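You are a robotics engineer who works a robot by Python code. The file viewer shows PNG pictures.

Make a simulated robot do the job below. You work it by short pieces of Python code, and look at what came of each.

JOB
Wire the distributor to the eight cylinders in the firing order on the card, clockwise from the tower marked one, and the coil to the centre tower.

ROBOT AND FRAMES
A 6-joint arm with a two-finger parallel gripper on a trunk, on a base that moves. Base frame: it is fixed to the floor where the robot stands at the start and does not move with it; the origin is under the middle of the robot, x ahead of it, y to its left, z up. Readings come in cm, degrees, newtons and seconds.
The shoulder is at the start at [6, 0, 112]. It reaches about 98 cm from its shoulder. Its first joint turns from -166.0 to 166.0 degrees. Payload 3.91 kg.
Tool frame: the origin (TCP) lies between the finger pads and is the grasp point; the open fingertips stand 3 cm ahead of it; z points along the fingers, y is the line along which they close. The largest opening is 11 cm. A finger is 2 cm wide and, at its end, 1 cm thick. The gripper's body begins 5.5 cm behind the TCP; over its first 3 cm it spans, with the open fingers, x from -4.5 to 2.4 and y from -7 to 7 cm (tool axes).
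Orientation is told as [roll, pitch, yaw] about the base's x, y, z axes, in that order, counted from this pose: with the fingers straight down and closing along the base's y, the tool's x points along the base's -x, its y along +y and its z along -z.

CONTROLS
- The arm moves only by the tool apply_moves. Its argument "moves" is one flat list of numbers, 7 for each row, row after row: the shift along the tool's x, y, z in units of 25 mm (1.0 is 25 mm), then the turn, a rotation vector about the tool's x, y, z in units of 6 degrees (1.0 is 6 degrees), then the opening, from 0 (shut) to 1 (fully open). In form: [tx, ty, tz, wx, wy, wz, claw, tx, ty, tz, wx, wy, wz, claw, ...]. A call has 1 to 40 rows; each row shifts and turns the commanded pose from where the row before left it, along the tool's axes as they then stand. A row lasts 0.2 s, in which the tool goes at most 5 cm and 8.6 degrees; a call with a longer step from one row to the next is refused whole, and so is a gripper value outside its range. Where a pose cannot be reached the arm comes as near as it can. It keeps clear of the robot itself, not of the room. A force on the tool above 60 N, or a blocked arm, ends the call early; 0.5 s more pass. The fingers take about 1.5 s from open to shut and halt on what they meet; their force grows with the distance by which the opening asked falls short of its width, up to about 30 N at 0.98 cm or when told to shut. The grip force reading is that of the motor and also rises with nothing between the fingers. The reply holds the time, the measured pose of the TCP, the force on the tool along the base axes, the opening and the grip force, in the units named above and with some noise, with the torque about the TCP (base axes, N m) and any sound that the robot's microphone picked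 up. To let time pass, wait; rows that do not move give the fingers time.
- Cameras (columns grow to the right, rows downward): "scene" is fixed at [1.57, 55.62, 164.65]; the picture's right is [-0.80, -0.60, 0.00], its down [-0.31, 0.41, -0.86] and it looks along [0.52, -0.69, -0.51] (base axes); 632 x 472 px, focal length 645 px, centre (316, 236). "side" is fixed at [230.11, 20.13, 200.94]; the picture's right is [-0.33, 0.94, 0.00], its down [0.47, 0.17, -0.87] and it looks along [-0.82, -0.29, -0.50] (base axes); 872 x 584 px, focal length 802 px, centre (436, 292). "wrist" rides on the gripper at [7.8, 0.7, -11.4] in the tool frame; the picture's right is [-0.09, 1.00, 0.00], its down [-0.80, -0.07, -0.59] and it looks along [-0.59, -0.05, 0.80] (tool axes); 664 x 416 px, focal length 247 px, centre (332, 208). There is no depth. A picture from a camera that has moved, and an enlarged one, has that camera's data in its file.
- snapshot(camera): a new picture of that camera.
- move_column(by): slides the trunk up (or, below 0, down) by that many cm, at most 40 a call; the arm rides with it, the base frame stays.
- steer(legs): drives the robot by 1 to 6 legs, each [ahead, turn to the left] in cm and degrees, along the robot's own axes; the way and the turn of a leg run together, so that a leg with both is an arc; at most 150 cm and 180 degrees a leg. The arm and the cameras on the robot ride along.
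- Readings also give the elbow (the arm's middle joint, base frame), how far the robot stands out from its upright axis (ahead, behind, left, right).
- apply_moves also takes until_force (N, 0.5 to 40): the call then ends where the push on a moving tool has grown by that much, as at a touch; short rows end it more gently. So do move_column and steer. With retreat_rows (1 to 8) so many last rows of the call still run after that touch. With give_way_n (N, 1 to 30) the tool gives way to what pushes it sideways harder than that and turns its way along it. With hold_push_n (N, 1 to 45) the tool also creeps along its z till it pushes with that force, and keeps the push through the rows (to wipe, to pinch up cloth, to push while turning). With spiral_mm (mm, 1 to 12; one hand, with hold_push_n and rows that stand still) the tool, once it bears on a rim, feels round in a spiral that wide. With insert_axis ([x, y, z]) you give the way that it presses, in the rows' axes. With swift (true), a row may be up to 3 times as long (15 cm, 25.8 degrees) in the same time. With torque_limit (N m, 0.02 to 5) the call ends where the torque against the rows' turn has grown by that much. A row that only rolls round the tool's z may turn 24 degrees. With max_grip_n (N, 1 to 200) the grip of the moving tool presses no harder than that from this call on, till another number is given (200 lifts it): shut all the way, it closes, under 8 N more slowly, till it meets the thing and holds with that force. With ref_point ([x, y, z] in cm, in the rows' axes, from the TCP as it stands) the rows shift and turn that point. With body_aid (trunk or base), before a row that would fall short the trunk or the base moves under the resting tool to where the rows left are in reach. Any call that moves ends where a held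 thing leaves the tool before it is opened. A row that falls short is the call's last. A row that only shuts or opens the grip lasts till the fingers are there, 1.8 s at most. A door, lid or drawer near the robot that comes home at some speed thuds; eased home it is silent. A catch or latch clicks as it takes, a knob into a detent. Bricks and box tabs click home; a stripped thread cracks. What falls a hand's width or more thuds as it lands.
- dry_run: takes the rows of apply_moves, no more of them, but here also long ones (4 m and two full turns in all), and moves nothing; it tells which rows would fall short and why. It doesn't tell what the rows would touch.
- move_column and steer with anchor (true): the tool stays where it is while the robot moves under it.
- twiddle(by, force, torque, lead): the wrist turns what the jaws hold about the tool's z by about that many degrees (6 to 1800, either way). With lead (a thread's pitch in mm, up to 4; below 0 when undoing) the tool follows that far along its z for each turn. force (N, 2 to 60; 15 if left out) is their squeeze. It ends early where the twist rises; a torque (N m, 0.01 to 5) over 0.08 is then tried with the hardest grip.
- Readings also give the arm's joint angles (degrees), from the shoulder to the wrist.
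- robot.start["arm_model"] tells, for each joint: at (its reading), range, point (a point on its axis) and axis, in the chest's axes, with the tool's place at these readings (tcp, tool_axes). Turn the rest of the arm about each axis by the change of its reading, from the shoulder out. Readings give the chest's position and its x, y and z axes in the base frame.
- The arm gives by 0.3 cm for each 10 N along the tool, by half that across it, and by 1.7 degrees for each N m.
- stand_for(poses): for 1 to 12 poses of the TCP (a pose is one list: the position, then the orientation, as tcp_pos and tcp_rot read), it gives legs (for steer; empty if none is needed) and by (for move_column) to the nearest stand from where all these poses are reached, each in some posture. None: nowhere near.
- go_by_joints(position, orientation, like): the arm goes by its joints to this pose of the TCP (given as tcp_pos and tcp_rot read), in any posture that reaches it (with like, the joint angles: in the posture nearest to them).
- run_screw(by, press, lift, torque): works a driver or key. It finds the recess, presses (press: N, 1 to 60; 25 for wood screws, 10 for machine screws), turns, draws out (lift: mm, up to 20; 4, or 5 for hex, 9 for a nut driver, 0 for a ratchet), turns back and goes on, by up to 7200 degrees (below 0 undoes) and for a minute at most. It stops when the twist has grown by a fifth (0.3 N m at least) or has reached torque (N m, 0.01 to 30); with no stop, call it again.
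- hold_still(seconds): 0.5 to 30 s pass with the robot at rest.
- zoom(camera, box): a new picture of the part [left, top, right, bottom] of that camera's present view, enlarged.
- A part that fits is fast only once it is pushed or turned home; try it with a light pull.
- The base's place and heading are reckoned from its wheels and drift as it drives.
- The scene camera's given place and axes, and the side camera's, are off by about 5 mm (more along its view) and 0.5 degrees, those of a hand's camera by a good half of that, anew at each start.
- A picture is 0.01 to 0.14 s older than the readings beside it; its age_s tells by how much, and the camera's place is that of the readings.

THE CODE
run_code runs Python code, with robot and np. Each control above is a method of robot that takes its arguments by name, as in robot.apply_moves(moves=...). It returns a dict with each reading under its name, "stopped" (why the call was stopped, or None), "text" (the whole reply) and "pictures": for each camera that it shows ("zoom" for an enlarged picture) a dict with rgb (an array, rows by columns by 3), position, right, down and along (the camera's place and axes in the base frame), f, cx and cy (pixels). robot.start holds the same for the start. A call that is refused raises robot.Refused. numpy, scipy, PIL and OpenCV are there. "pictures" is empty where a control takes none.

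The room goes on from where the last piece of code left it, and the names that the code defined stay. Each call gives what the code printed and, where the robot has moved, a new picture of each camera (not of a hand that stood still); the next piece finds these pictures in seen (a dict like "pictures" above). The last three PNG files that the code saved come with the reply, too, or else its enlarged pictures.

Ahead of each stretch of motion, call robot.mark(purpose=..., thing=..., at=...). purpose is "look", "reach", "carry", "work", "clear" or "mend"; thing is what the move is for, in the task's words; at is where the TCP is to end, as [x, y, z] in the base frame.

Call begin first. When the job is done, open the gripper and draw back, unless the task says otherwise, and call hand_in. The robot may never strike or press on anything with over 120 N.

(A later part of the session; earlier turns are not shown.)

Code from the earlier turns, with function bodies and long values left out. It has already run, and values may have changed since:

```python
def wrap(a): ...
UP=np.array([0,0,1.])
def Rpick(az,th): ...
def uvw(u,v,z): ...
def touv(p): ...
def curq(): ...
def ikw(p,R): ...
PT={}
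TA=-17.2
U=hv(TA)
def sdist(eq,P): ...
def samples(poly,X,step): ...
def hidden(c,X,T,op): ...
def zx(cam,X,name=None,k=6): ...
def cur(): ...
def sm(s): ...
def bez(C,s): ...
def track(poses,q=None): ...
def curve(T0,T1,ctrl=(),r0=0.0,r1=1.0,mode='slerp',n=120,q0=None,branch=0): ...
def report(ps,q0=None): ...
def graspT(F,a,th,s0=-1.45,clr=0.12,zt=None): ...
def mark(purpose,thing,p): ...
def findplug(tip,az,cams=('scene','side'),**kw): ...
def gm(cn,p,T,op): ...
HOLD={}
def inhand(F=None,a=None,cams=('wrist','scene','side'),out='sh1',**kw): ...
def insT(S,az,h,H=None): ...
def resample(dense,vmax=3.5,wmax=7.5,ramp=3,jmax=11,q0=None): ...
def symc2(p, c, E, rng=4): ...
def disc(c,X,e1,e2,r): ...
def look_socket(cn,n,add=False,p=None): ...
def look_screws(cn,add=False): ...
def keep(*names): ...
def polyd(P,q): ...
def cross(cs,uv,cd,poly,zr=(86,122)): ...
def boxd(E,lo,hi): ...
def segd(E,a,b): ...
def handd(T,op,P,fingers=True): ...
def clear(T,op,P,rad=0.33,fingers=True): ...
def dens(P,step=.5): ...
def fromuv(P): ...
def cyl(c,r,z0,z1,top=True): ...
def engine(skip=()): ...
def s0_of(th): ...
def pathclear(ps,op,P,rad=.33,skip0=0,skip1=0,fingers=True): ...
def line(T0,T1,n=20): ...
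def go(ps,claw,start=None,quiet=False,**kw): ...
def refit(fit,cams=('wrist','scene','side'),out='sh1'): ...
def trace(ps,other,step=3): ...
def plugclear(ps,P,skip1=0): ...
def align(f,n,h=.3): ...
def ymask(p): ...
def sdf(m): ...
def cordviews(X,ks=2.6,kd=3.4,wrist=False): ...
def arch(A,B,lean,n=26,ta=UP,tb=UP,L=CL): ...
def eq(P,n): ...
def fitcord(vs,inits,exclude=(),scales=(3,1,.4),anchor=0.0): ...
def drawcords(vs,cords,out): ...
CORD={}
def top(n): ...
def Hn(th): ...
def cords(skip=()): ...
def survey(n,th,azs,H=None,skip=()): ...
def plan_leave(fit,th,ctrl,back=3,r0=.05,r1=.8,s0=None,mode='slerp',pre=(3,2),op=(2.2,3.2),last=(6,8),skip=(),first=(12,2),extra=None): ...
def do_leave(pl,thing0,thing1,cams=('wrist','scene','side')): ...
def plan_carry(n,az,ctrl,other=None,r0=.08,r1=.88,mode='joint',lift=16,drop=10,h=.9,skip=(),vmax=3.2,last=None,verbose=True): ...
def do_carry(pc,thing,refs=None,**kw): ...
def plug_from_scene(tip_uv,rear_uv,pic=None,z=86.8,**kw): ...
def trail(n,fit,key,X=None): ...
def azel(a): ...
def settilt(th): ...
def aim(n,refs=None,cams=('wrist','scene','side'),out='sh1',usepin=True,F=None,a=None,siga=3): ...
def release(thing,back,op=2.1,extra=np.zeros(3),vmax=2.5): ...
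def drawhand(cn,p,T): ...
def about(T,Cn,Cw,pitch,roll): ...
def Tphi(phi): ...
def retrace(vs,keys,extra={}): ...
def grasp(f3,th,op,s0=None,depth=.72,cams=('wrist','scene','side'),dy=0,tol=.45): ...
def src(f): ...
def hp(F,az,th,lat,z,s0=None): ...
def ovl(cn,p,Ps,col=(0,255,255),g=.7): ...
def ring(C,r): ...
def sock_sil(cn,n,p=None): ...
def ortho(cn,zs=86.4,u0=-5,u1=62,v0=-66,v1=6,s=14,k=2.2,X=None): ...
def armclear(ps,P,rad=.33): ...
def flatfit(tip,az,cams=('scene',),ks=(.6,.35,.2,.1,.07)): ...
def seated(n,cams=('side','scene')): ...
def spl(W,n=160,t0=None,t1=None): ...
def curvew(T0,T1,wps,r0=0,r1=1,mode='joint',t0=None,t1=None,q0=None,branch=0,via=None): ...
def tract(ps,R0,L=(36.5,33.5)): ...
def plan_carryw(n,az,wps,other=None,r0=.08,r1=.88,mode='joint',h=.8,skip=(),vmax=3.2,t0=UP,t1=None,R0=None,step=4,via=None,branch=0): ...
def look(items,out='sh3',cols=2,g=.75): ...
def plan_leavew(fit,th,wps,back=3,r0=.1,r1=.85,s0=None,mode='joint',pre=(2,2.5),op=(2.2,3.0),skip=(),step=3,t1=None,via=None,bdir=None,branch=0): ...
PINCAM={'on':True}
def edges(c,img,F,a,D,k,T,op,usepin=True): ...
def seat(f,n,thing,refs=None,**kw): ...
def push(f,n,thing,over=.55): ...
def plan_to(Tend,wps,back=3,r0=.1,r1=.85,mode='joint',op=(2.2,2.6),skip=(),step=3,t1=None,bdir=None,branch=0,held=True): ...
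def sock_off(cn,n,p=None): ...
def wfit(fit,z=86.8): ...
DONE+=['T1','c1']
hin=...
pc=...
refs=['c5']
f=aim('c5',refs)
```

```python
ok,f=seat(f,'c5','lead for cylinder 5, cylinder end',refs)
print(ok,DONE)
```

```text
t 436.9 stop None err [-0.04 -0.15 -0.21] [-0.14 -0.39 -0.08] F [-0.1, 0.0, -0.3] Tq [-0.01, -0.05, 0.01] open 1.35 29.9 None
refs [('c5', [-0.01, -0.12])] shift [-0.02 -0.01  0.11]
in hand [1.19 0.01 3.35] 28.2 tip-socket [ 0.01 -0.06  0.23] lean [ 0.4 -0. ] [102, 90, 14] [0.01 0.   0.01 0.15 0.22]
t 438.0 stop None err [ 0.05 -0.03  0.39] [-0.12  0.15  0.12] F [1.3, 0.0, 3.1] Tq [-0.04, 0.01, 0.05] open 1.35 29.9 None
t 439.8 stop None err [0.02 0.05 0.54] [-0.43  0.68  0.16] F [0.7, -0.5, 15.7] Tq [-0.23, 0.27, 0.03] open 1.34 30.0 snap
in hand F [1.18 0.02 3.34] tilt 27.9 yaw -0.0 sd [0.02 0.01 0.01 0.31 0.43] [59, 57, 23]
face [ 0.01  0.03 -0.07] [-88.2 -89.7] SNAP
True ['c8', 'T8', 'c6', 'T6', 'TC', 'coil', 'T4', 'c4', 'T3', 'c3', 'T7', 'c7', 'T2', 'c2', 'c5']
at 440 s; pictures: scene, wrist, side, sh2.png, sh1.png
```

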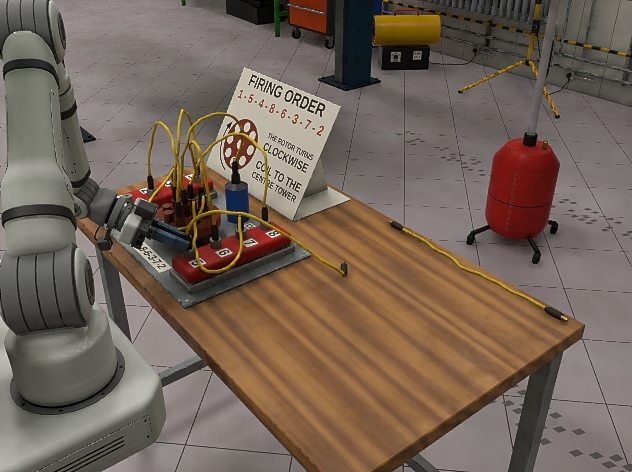

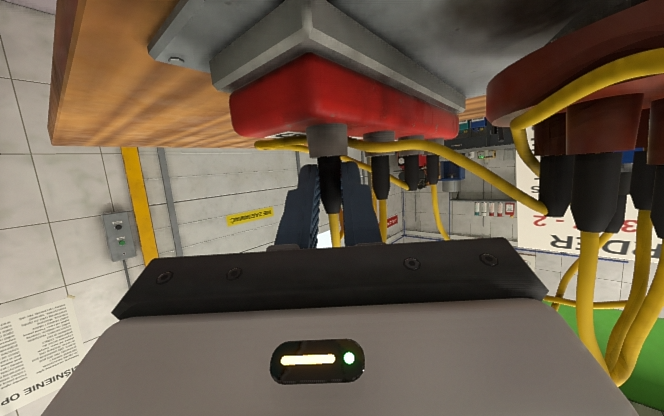

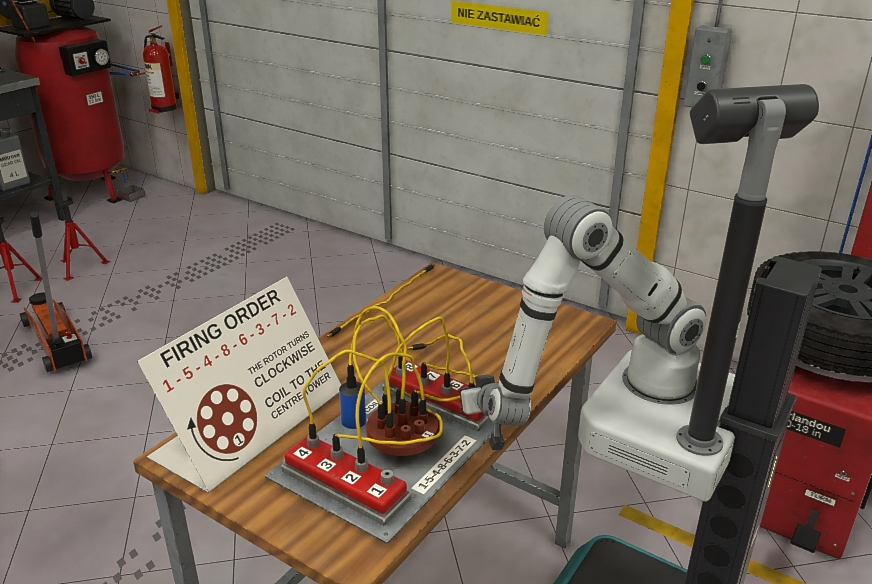

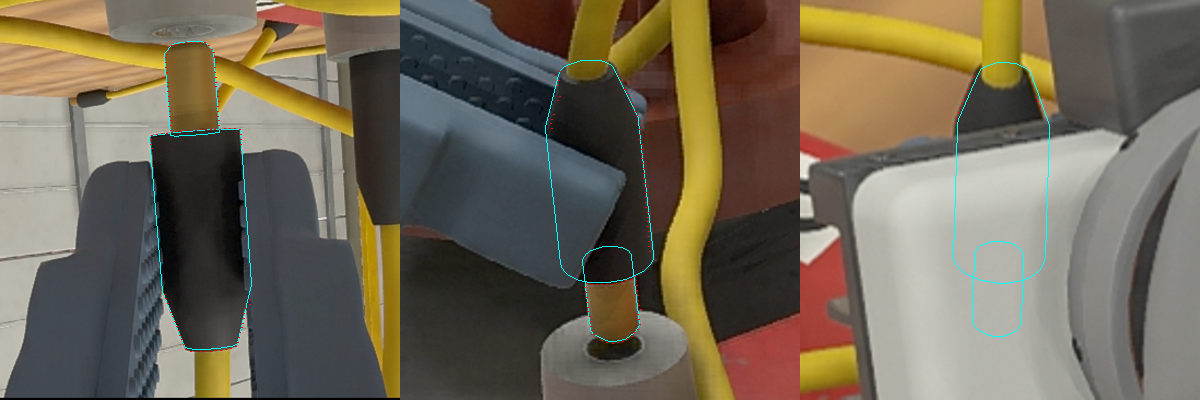

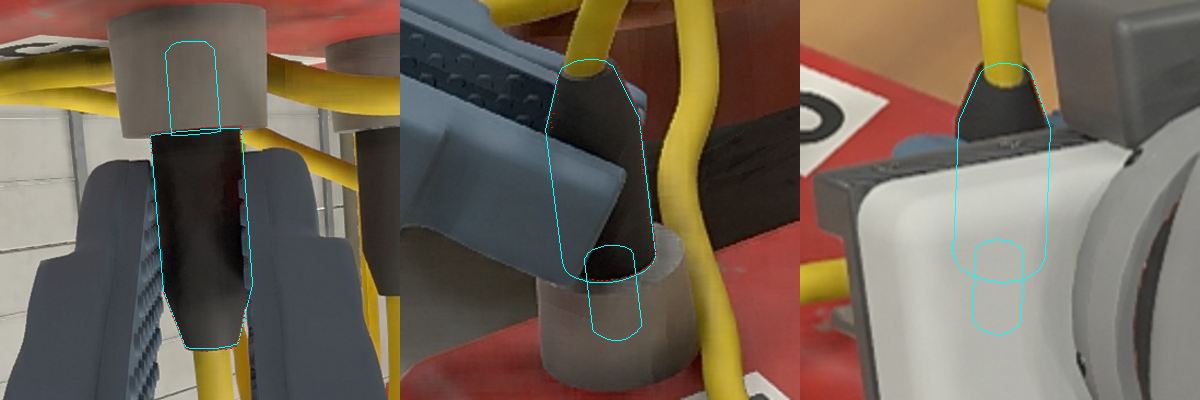

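```python
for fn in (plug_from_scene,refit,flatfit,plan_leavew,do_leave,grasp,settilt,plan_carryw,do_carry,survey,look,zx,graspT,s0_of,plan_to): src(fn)
z=robot.zoom(camera='scene',box=[300,230,390,297])['pictures']['zoom']
from PIL import Image
Image.fromarray(z['rgb']).save('a1.png')
z2=robot.zoom(camera='scene',box=[160,180,370,337])['pictures']['zoom']
Image.fromarray(z2['rgb']).save('a2.png')
z3=robot.zoom(camera='side',box=[340,290,500,397])['pictures']['zoom']
Image.fromarray(z3['rgb']).save('a3.png')
```

```text
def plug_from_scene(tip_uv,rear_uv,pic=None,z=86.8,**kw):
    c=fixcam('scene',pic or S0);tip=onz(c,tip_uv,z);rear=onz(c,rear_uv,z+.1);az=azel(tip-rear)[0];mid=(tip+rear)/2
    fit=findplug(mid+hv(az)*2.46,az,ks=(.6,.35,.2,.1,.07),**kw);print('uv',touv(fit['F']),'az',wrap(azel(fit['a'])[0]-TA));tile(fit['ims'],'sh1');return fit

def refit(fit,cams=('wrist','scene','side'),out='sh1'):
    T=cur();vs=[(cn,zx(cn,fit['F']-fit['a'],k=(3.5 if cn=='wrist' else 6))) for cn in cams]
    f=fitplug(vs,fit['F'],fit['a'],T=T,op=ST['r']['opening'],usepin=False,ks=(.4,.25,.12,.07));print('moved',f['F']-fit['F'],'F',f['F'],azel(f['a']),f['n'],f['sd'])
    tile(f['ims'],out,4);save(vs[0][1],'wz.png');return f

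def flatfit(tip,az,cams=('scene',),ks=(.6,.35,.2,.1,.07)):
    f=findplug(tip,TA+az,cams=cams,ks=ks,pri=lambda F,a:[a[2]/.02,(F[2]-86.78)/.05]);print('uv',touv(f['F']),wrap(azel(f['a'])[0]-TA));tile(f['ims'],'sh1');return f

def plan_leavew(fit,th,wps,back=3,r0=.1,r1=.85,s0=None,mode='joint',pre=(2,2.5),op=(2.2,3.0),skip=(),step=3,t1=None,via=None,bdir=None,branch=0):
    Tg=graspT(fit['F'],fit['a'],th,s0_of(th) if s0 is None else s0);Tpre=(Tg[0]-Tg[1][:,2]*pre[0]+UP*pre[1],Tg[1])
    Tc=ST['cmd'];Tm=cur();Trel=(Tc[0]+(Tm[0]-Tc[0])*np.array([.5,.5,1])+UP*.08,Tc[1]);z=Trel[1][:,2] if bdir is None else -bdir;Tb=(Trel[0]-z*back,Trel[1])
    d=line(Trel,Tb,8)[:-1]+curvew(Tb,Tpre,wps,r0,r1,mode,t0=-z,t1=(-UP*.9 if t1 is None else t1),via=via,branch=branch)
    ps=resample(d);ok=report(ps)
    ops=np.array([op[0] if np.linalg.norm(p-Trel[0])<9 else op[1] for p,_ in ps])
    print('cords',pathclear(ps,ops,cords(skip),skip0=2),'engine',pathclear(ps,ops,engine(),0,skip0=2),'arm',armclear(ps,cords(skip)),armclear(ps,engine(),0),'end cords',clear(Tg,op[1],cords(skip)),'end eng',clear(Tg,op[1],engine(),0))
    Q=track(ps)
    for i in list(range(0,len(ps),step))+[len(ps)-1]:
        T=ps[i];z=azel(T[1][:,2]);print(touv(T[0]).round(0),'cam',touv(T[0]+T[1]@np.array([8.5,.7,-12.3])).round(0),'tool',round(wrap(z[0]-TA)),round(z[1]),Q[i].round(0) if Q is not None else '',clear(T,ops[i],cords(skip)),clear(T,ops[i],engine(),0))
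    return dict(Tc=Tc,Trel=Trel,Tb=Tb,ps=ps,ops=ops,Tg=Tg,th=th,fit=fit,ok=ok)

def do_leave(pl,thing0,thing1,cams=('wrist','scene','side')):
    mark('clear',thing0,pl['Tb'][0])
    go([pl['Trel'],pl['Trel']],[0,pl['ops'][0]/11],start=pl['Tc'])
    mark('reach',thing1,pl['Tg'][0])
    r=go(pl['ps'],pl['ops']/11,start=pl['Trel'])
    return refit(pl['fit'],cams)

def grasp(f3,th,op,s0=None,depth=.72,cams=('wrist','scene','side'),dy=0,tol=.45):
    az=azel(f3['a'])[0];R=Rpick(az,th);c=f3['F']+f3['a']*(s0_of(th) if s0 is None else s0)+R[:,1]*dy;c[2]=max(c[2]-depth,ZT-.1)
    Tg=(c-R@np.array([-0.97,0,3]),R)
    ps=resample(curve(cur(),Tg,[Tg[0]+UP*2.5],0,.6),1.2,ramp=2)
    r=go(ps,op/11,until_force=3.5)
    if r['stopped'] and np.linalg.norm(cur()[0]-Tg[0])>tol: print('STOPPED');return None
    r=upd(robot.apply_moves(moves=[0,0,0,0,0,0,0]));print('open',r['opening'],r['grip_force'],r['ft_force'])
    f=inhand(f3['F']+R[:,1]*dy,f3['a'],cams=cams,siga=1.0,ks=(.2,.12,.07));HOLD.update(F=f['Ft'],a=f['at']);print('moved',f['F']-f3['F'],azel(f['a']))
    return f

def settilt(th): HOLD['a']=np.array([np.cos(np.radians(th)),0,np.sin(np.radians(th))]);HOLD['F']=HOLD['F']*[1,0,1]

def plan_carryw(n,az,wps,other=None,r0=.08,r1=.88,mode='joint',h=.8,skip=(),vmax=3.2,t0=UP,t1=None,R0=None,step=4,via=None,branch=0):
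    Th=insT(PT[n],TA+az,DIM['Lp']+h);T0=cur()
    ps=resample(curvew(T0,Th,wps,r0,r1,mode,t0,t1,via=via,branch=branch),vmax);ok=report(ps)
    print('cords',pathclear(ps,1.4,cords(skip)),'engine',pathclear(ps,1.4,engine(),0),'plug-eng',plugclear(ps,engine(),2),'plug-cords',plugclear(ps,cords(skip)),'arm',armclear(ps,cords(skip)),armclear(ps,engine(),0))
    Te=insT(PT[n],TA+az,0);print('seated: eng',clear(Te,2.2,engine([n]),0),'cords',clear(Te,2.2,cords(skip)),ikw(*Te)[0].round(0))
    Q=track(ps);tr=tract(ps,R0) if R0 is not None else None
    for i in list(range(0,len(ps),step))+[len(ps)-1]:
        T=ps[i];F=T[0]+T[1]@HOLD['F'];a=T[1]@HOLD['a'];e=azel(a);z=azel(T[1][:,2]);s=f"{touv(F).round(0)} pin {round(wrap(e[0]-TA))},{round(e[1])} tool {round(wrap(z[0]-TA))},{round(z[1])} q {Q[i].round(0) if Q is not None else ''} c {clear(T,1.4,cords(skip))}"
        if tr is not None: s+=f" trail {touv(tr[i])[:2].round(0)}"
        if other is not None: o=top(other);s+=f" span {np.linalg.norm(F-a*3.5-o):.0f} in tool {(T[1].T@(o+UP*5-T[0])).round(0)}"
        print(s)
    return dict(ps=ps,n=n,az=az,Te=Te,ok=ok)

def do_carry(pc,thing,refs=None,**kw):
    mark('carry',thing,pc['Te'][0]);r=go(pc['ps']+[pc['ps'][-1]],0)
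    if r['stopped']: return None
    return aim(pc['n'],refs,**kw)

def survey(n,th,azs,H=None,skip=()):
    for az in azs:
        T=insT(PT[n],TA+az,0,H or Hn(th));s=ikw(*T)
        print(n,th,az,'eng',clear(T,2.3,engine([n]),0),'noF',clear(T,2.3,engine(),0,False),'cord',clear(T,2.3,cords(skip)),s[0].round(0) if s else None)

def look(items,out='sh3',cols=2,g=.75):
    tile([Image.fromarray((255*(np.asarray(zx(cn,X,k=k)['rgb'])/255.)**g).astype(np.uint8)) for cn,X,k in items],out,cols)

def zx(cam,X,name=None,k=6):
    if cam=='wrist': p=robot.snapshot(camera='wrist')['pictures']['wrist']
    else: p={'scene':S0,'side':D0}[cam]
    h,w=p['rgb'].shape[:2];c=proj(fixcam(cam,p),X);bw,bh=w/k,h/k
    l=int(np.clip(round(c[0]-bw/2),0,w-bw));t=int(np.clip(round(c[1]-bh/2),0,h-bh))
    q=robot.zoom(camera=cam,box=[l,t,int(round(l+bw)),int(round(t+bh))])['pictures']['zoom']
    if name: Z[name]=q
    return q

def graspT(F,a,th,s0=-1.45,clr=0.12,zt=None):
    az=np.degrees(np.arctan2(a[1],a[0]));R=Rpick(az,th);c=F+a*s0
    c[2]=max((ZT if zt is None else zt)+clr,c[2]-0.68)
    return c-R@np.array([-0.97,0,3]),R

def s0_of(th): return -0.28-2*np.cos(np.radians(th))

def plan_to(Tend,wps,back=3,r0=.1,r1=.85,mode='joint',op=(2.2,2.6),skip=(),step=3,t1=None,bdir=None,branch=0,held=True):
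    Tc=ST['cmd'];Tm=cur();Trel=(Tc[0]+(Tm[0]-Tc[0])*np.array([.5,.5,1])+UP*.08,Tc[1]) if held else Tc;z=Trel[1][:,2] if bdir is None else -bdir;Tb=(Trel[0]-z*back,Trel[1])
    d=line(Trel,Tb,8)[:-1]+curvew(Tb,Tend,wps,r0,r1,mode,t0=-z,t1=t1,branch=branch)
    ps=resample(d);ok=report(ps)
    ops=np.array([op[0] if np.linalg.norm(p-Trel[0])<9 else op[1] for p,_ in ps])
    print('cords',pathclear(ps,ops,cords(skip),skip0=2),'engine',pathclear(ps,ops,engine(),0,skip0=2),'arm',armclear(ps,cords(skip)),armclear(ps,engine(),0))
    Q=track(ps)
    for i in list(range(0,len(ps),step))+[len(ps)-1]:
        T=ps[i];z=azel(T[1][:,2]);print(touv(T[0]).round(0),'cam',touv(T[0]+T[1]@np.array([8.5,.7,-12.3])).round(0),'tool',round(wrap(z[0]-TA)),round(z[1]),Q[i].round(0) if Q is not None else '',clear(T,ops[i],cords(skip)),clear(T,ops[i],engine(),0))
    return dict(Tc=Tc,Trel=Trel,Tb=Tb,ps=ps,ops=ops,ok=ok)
at 440 s; pictures: a1.png, a2.png, a3.png
```

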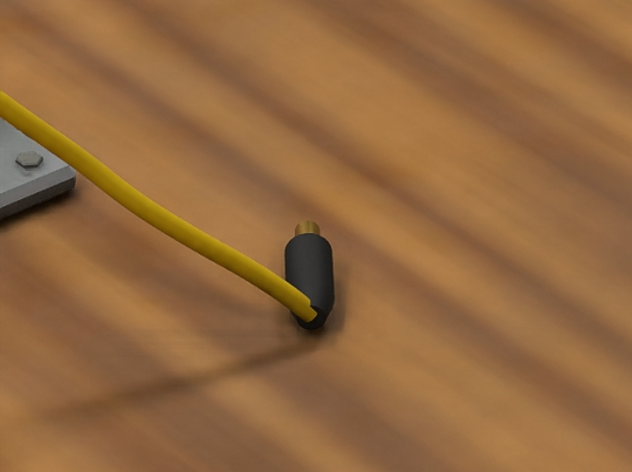

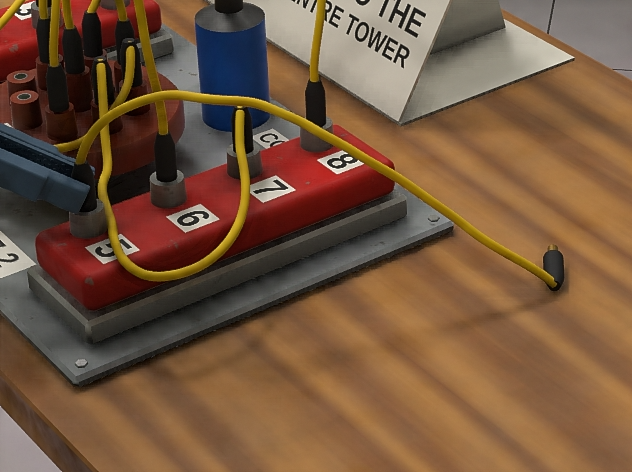

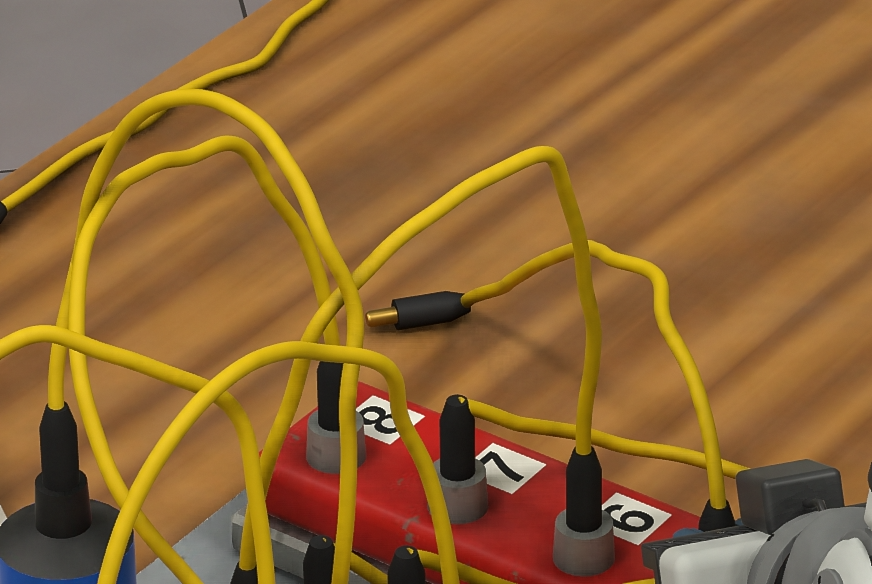

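```python
fA=plug_from_scene((307,226),(313,315),pic=z,cams=('scene','side'))
print(fA['F'],azel(fA['a']),fA['sd'])
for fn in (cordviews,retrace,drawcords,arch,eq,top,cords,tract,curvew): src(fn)
print({k:v.shape for k,v in CORD.items()})
```

```text
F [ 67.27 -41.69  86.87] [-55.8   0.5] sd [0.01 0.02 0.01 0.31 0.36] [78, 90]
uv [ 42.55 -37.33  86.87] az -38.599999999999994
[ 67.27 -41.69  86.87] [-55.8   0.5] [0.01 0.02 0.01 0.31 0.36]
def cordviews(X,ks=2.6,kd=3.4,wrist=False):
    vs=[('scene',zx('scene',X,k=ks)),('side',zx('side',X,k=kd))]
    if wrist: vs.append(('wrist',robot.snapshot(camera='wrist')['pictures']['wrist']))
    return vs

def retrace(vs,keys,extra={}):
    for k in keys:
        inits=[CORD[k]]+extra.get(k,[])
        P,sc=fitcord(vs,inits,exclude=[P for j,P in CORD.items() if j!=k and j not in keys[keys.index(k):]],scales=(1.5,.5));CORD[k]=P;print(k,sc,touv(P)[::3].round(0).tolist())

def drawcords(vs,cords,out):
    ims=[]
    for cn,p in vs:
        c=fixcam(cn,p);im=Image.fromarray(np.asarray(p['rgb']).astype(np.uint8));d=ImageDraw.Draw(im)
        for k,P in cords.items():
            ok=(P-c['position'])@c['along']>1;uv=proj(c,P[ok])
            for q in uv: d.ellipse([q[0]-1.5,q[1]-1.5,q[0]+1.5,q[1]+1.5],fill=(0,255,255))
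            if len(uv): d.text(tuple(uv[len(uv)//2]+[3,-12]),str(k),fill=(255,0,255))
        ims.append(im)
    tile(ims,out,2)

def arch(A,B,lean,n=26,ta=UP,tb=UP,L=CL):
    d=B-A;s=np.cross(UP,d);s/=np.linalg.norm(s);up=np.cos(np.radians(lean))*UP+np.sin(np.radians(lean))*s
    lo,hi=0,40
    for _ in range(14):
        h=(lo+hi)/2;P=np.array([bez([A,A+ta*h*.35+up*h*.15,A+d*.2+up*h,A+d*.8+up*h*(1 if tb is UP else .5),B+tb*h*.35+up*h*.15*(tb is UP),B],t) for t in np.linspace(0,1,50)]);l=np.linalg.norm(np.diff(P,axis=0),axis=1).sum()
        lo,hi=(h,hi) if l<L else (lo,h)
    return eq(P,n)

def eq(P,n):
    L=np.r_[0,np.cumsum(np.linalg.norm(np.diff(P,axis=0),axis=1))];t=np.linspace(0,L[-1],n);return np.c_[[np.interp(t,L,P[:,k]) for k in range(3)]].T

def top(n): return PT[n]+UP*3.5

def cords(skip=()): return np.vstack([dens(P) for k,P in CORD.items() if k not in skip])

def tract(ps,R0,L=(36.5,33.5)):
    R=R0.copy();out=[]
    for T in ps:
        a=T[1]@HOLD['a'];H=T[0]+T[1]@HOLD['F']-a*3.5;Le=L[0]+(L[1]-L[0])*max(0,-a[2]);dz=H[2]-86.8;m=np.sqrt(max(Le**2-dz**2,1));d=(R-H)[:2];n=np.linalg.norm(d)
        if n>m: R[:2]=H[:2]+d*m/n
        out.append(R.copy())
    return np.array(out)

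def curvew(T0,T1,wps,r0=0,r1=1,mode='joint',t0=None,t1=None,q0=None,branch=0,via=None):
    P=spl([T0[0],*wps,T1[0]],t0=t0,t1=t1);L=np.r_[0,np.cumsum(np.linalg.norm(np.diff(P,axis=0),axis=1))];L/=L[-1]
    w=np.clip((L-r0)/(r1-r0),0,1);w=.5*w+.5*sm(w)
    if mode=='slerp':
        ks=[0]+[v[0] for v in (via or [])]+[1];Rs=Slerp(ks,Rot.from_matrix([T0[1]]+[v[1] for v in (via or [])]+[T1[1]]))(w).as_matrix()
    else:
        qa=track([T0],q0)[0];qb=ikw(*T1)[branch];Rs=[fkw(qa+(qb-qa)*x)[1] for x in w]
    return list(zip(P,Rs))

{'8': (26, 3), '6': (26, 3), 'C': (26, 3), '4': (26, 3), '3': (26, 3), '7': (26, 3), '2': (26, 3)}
at 440 s; pictures: sh1.png
```

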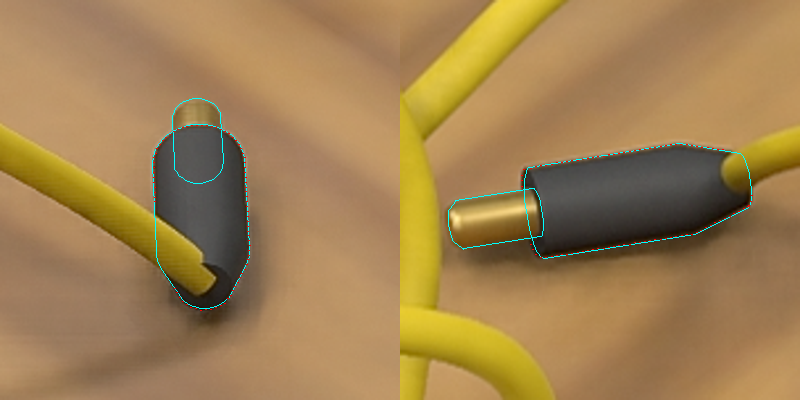

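```python
rear=fA['F']-fA['a']*3.52
mid=(top('c5')+rear)/2+UP*4
vs=cordviews(mid,ks=2.6,kd=4.5)
ini=[arch(top('c5'),rear,l,tb=-fA['a']) for l in (-30,0,30)]
CORD['5']=ini[1]
retrace(vs,['5'],{'5':ini})
print(touv(CORD['5']).round(1))
drawcords(vs,CORD,'sh2')
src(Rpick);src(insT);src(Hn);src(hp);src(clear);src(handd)
```

```text
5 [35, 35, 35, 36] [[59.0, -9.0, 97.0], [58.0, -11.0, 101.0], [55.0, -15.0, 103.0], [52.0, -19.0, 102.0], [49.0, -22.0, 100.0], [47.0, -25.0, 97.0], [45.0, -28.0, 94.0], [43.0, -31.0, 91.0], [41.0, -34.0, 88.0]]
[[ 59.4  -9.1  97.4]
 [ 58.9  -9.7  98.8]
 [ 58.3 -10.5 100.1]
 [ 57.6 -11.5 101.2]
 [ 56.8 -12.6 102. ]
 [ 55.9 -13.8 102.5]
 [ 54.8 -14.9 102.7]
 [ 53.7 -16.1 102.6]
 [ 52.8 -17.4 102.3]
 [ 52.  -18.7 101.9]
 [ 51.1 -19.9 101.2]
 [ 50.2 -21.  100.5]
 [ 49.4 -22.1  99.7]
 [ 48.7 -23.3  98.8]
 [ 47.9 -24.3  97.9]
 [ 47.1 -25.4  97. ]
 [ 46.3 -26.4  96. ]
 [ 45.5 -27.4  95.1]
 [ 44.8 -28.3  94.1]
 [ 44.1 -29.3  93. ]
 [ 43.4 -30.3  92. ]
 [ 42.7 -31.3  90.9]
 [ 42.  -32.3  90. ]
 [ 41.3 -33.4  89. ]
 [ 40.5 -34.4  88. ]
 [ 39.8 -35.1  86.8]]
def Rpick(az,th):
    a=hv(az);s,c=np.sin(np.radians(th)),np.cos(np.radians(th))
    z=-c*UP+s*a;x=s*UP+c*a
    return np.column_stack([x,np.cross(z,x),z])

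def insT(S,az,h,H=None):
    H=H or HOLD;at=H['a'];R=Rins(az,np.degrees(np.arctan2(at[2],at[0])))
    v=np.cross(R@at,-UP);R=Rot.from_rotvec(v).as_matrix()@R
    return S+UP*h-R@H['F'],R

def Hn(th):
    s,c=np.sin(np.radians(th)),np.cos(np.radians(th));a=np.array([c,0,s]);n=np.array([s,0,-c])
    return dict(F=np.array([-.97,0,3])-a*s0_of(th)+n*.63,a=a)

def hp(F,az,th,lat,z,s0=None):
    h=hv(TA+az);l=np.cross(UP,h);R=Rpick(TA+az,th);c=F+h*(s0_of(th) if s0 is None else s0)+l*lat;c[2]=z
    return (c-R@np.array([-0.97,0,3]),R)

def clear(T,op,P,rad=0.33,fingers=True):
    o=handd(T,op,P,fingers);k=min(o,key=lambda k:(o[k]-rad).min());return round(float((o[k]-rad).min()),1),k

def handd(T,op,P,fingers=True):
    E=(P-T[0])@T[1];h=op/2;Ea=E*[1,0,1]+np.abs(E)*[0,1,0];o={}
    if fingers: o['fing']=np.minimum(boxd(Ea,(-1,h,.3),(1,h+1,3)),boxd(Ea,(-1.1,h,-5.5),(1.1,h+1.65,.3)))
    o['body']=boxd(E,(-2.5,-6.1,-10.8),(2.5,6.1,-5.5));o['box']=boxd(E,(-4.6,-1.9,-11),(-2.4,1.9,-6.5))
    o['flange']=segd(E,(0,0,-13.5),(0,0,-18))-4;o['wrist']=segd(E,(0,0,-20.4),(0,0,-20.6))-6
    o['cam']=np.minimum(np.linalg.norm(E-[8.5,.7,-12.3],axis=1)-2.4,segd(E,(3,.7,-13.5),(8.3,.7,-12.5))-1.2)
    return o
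at 440 s; pictures: sh2.png
```

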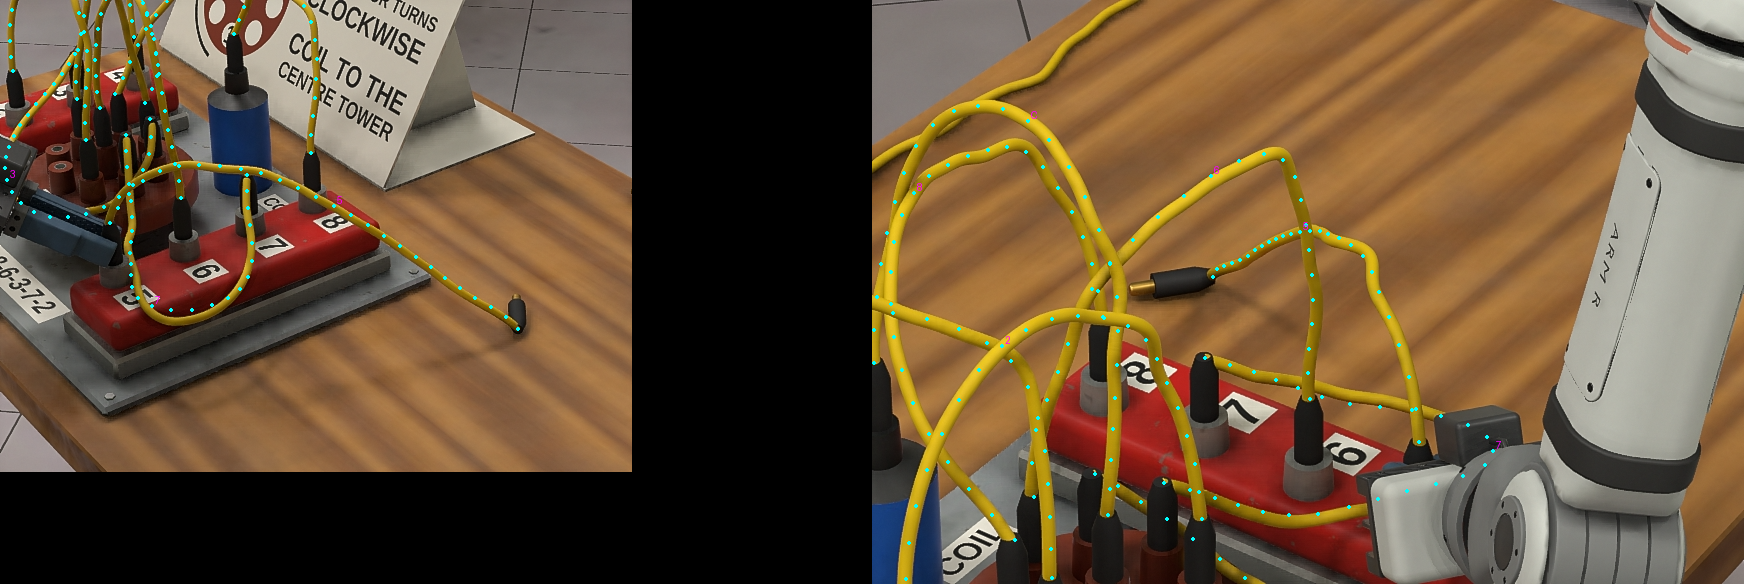

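```python
for th in (10,15,20,25,30,40):
    Tg=graspT(fA['F'],fA['a'],th,s0_of(th));s=ikw(*Tg)
    print('grasp',th,clear(Tg,3.0,cords()),clear(Tg,1.5,cords()),clear(Tg,3.0,engine(),0),[q.round(0) for q in s] if s else None)
for th in (15,20,25,30,40):
    survey('T5',th,(-95,-105,-112,-120,-130),skip=('5',))
print(curq().round(0))
print({k:touv(v).round(1) for k,v in PT.items()})
```

```text
grasp 10 (0.2, 'fing') (0.2, 'fing') (9.2, 'body') [array([ -3.,  49.,  93.,  14.,  33., 121.]), array([  -3.,   49.,   93., -166.,  -33.,  -59.])]
grasp 15 (-0.1, 'fing') (0.0, 'fing') (9.8, 'body') [array([ -2.,  48.,  96.,  24.,  29., 111.]), array([  -2.,   48.,   96., -156.,  -29.,  -69.])]
grasp 20 (-0.3, 'fing') (-0.2, 'fing') (10.3, 'body') [array([-0., 47., 98., 37., 26., 98.]), array([  -0.,   47.,   98., -143.,  -26.,  -82.])]
grasp 25 (-0.5, 'fing') (-0.4, 'fing') (10.9, 'body') [array([  1.,  47., 101.,  51.,  25.,  82.]), array([   1.,   47.,  101., -129.,  -25.,  -98.])]
grasp 30 (-0.7, 'fing') (-0.6, 'fing') (11.4, 'body') [array([  3.,  47., 103.,  66.,  26.,  67.]), array([   3.,   47.,  103., -114.,  -26., -113.])]
grasp 40 (-0.9, 'fing') (-0.6, 'fing') (12.2, 'fing') [array([  5.,  48., 106.,  88.,  32.,  43.]), array([   5.,   48.,  106.,  -92.,  -32., -137.])]
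T5 15 -95 eng (0.5, 'fing') noF (5.0, 'body') cord (0.9, 'fing') [-70.  49. 112. -98.  71. 161.]
T5 15 -105 eng (0.4, 'fing') noF (4.0, 'body') cord (0.9, 'fing') [-71.  51. 105. -87.  75. 155.]
T5 15 -112 eng (0.3, 'fing') noF (3.1, 'body') cord (0.9, 'fing') [-71.  53.  99. -80.  78. 152.]
T5 15 -120 eng (0.4, 'fing') noF (2.5, 'body') cord (0.8, 'fing') [-71.  56.  93. -73.  83. 149.]
T5 15 -130 eng (0.6, 'fing') noF (2.5, 'body') cord (0.8, 'fing') [-70.  59.  84. -65.  89. 146.]
T5 20 -95 eng (0.5, 'fing') noF (5.6, 'body') cord (1.1, 'fing') [-70.  46. 113. -96.  66. 158.]
T5 20 -105 eng (0.4, 'fing') noF (4.5, 'body') cord (1.1, 'fing') [-70.  49. 106. -85.  70. 153.]
T5 20 -112 eng (0.4, 'fing') noF (3.7, 'body') cord (1.1, 'fing') [-70.  51. 100. -77.  74. 150.]
T5 20 -120 eng (0.6, 'fing') noF (3.2, 'body') cord (1.1, 'fing') [-70.  54.  94. -70.  79. 147.]
T5 20 -130 eng (0.6, 'fing') noF (3.2, 'body') cord (1.1, 'fing') [-69.  57.  85. -63.  86. 145.]
T5 25 -95 eng (0.4, 'fing') noF (6.2, 'body') cord (1.3, 'fing') [-69.  44. 113. -94.  61. 155.]
T5 25 -105 eng (0.3, 'fing') noF (5.0, 'body') cord (1.3, 'fing') [-70.  47. 106. -82.  66. 150.]
T5 25 -112 eng (0.4, 'fing') noF (4.2, 'body') cord (1.3, 'fing') [-70.  49. 101. -75.  70. 147.]
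T5 25 -120 eng (0.6, 'fing') noF (3.9, 'body') cord (1.3, 'fing') [-69.  51.  95. -68.  75. 145.]
T5 25 -130 eng (0.6, 'fing') noF (3.9, 'body') cord (1.4, 'fing') [-69.  55.  86. -60.  82. 143.]
T5 30 -95 eng (0.4, 'fing') noF (6.7, 'body') cord (1.4, 'fing') [-68.  42. 113. -91.  56. 151.]
T5 30 -105 eng (0.4, 'fing') noF (5.5, 'body') cord (1.4, 'fing') [-69.  45. 106. -79.  61. 147.]
T5 30 -112 eng (0.6, 'fing') noF (4.9, 'body') cord (1.5, 'fing') [-69.  47. 101. -72.  66. 144.]
T5 30 -120 eng (0.6, 'fing') noF (4.5, 'body') cord (1.5, 'fing') [-69.  49.  95. -65.  71. 143.]
T5 30 -130 eng (0.7, 'fing') noF (4.4, 'body') cord (1.6, 'fing') [-68.  53.  87. -57.  78. 141.]
T5 40 -95 eng (0.3, 'fing') noF (6.4, 'body') cord (1.8, 'fing') [-65.  39. 112. -82.  47. 141.]
T5 40 -105 eng (0.5, 'fing') noF (6.6, 'body') cord (1.8, 'fing') [-66.  41. 106. -71.  53. 138.]
T5 40 -112 eng (0.5, 'fing') noF (6.1, 'body') cord (1.8, 'fing') [-66.  43. 102. -65.  58. 137.]
T5 40 -120 eng (0.6, 'fing') noF (5.9, 'body') cord (1.8, 'fing') [-66.  46.  96. -58.  63. 137.]
T5 40 -130 eng (0.8, 'fing') noF (4.6, 'body') cord (1.7, 'fing') [-66.  49.  89. -51.  70. 137.]
[-65.  40. 126. -70.  66. 165.]
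{'A0': array([46.5, -6.9, 86.9]), 'A1': array([ 44. , -56.7,  87. ]), 'B0': array([38.2, -2.7, 86.9]), 'B1': array([ 38. , -52.6,  86.8]), 'C0': array([26.4, -5.5, 86.8]), 'C1': array([ 25.9, -55.2,  86.8]), 'D0': array([19.6, -4.4, 86.9]), 'D1': array([ 20.5, -54.2,  86.7]), 'E0': array([13.3, -4.8, 87.1]), 'E1': array([ 17.4, -54.2,  86.7]), 'F0': array([10.5, -3.5, 86.9]), 'F1': array([ 10.1, -53.2,  86.6]), 'G0': array([ 49.9, -37.4,  87.5]), 'G1': array([  0.3, -36.1,  86.9]), 'H0': array([ 54.1, -44.4,  86.9]), 'H1': array([  4.4, -45.3,  87.3]), 'I0': array([ 50.9, -58.8,  87. ]), 'I1': array([  1.2, -59. ,  87. ]), 'T1': array([ 74.7, -12.2,  94.9]), 'T2': array([ 71.6, -13.5,  94.9]), 'T3': array([ 71.6, -19.7,  94.9]), 'T4': array([ 79.1, -16.6,  94.9]), 'T5': array([ 77.8, -13.5,  94.9]), 'T6': array([ 74.7, -21. ,  94.9]), 'T7': array([ 70.3, -16.6,  94.9]), 'T8': array([ 77.8, -19.7,  94.9]), 'TC': array([ 74.7, -16.6,  95.7]), 'c1': array([90.1, -9.1, 93.9]), 'c2': array([ 90.1, -15.5,  93.9]), 'c3': array([ 90.1, -21.9,  93.9]), 'c4': array([ 90.1, -28.3,  93.9]), 'c5': array([59.4, -9.1, 93.9]), 'c6': array([ 59.4, -15.5,  93.9]), 'c7': array([ 59.4, -21.9,  93.9]), 'c8': array([ 59.4, -28.3,  93.9]), 'coil': array([ 74.7, -30.5,  98.9]), 'C0face': array([26.3, -8.4, 86.8]), 'h:C0': array([-33.3, -17.2,   4.5])}
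at 440 s; pictures: none, as the robot has not moved
```

```python
pl=plan_leavew(fA,15,[fromuv(58,-4,107),fromuv(45,-14,109.5),fromuv(38.5,-30,101)],back=3,r0=.08,r1=.85,pre=(2,2.5),op=(2.2,2.7),step=2)
```

```text
Traceback (most recent call last):
  File "code181", line 1, in <module>
    pl=plan_leavew(fA,15,[fromuv(58,-4,107),fromuv(45,-14,109.5),fromuv(38.5,-30,101)],back=3,r0=.08,r1=.85,pre=(2,2.5),op=(2.2,2.7),step=2)
                          ~~~~~~^^^^^^^^^^^
TypeError: fromuv() takes 1 positional argument but 3 were given
at 440 s; pictures: none, as the robot has not moved
```

```python
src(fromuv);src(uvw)
W=lambda *a: fromuv(np.array(a,float))
pl=plan_leavew(fA,15,[W(58,-4,107),W(45,-14,109.5),W(38.5,-30,101)],back=3,r0=.08,r1=.85,pre=(2,2.5),op=(2.2,2.7),step=2)
```

```text
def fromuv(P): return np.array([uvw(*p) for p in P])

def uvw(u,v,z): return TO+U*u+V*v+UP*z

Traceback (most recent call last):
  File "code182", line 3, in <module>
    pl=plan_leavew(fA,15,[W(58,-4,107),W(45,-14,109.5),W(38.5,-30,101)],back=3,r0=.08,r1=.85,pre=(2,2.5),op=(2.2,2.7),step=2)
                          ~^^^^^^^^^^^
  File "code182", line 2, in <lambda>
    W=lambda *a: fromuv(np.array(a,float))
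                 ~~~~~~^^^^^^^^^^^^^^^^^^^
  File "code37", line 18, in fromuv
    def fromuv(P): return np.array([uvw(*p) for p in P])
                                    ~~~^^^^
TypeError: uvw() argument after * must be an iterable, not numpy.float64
at 440 s; pictures: none, as the robot has not moved
```

```python
import types
def names(c):
    s=set(c.co_names)
    for k in c.co_consts:
        if isinstance(k,types.CodeType): s|=names(k)
    return s
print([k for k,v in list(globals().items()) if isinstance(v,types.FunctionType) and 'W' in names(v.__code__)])
pl=plan_leavew(fA,15,[uvw(58,-4,107),uvw(45,-14,109.5),uvw(38.5,-30,101)],back=3,r0=.08,r1=.85,pre=(2,2.5),op=(2.2,2.7),step=2)
```

```text
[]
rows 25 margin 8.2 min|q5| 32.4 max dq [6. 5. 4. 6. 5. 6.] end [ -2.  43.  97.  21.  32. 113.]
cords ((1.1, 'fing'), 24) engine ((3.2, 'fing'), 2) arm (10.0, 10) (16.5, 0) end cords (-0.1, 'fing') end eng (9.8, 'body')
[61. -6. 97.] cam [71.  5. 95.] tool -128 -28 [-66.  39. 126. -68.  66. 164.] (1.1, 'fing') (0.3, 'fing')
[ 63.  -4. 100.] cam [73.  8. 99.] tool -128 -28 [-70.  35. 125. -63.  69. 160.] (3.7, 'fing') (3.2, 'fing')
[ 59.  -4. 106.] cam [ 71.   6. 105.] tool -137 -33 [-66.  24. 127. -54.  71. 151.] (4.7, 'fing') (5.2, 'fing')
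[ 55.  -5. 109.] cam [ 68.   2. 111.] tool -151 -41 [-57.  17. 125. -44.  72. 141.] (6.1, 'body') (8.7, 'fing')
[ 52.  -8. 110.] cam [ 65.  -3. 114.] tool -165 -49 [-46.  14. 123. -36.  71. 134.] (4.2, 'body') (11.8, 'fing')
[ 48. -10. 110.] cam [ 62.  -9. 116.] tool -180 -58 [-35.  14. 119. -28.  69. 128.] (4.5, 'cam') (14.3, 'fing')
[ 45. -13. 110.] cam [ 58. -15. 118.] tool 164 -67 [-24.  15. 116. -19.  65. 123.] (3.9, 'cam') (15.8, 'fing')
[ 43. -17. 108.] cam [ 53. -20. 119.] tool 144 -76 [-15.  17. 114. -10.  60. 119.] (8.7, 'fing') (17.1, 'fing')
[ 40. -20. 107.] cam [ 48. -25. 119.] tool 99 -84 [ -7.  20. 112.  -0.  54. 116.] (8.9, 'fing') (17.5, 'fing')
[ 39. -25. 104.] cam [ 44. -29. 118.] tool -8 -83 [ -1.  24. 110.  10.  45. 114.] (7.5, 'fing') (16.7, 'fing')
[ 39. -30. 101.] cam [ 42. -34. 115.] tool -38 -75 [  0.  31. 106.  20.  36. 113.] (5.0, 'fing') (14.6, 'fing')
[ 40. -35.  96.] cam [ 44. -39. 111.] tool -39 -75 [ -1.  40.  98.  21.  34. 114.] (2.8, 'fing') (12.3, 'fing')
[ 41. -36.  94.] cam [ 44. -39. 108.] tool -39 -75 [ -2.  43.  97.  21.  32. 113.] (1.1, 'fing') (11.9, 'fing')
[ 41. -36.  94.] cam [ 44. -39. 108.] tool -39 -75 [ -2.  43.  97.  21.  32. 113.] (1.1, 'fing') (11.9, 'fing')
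at 440 s; pictures: none, as the robot has not moved
```

```python
f3=do_leave(pl,'lead for cylinder 5, cylinder end','lead for cylinder 5, distributor end')
print(touv(f3['F']),wrap(azel(f3['a'])[0]-TA))
```

```text
t 440.5 stop None err [-0.03  0.09  0.09] [-0.15  0.34  0.23] F [0.4, 0.0, -1.0] Tq [0.0, 0.02, 0.02] open 2.24 0.1 None
t 446.0 stop None err [ 0.14 -0.05  0.15] [0.29 0.05 0.09] F [-0.3, 1.1, 0.3] Tq [-0.01, -0.01, 0.0] open 2.71 0.0 None
moved [ 0.23 -0.08  0.11] F [ 67.5  -41.76  86.98] [-56.2   0.5] [96, 31, 90] [0.01 0.01 0.02 0.25 0.52]
[ 42.79 -37.33  86.98] -39.0
at 446 s; pictures: scene, wrist, side, sh1.png, wz.png
```

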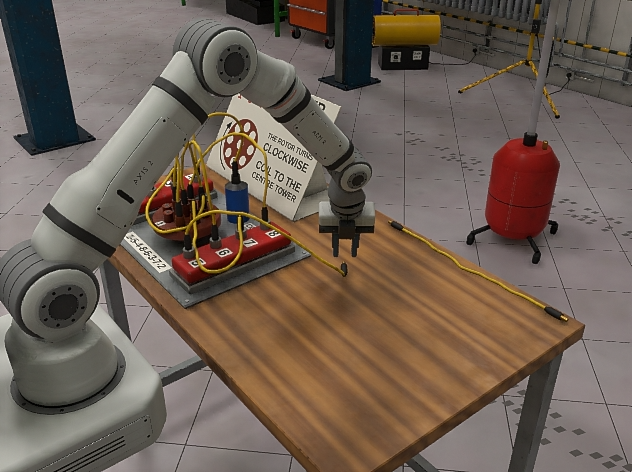

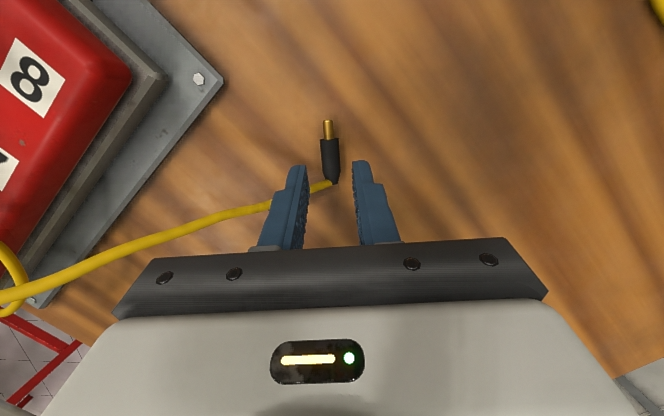

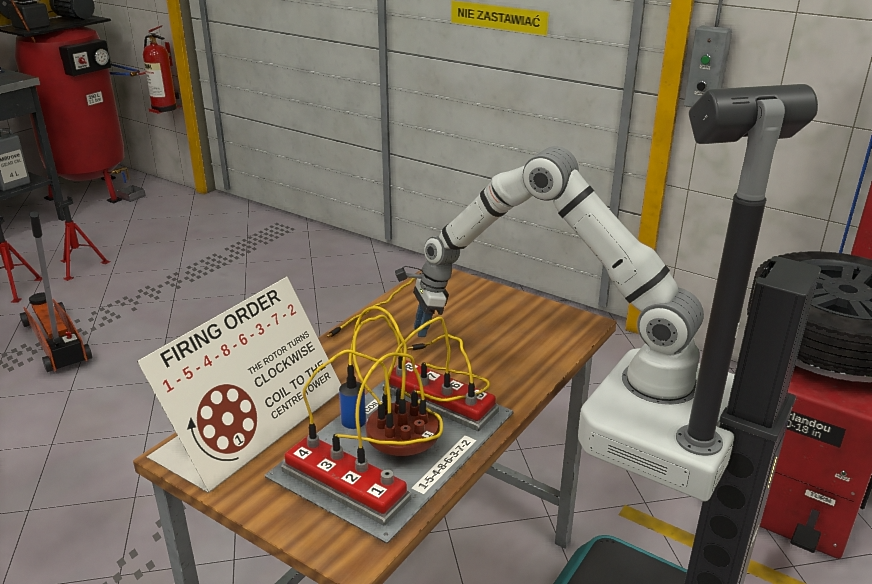

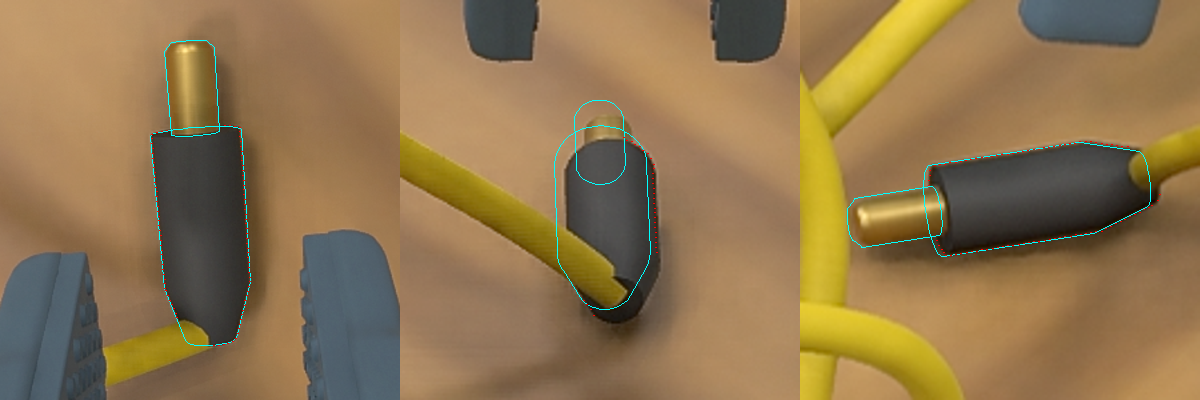

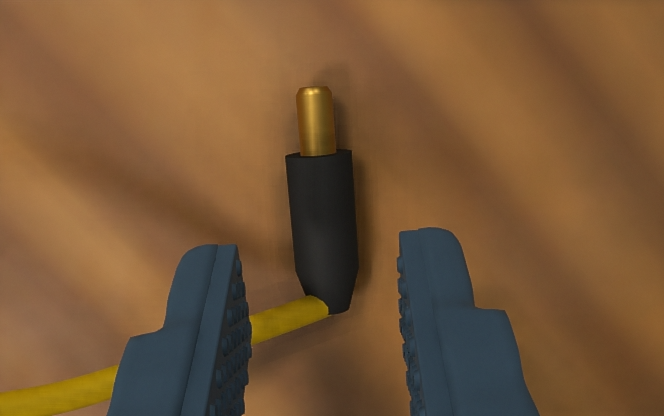

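```python
f3['F']=(f3['F']+fA['F'])/2;f3['F'][2]=86.8
fg=grasp(f3,15,2.7,depth=.66)
print(HOLD)
```

```text
t 448.3 stop None err [-0.24 -0.05  0.18] [-0.08  0.56 -0.03] F [-0.7, -0.5, 0.2] Tq [-0.02, 0.03, -0.02] open 2.71 0.1 None
open 1.33 29.9 [0.0, 0.3, -0.2]
in hand F [1.38 0.01 3.05] tilt 13.5 yaw 0.3 sd [0.01 0.01 0.02 0.26 0.68] [35, 30, 31]
moved [-0.13 -0.07  0.09] [-56.5   1.9]
{'F': array([1.38, 0.01, 3.05]), 'a': array([0.97, 0.01, 0.23])}
at 449 s; pictures: scene, wrist, side, sh1.png
```

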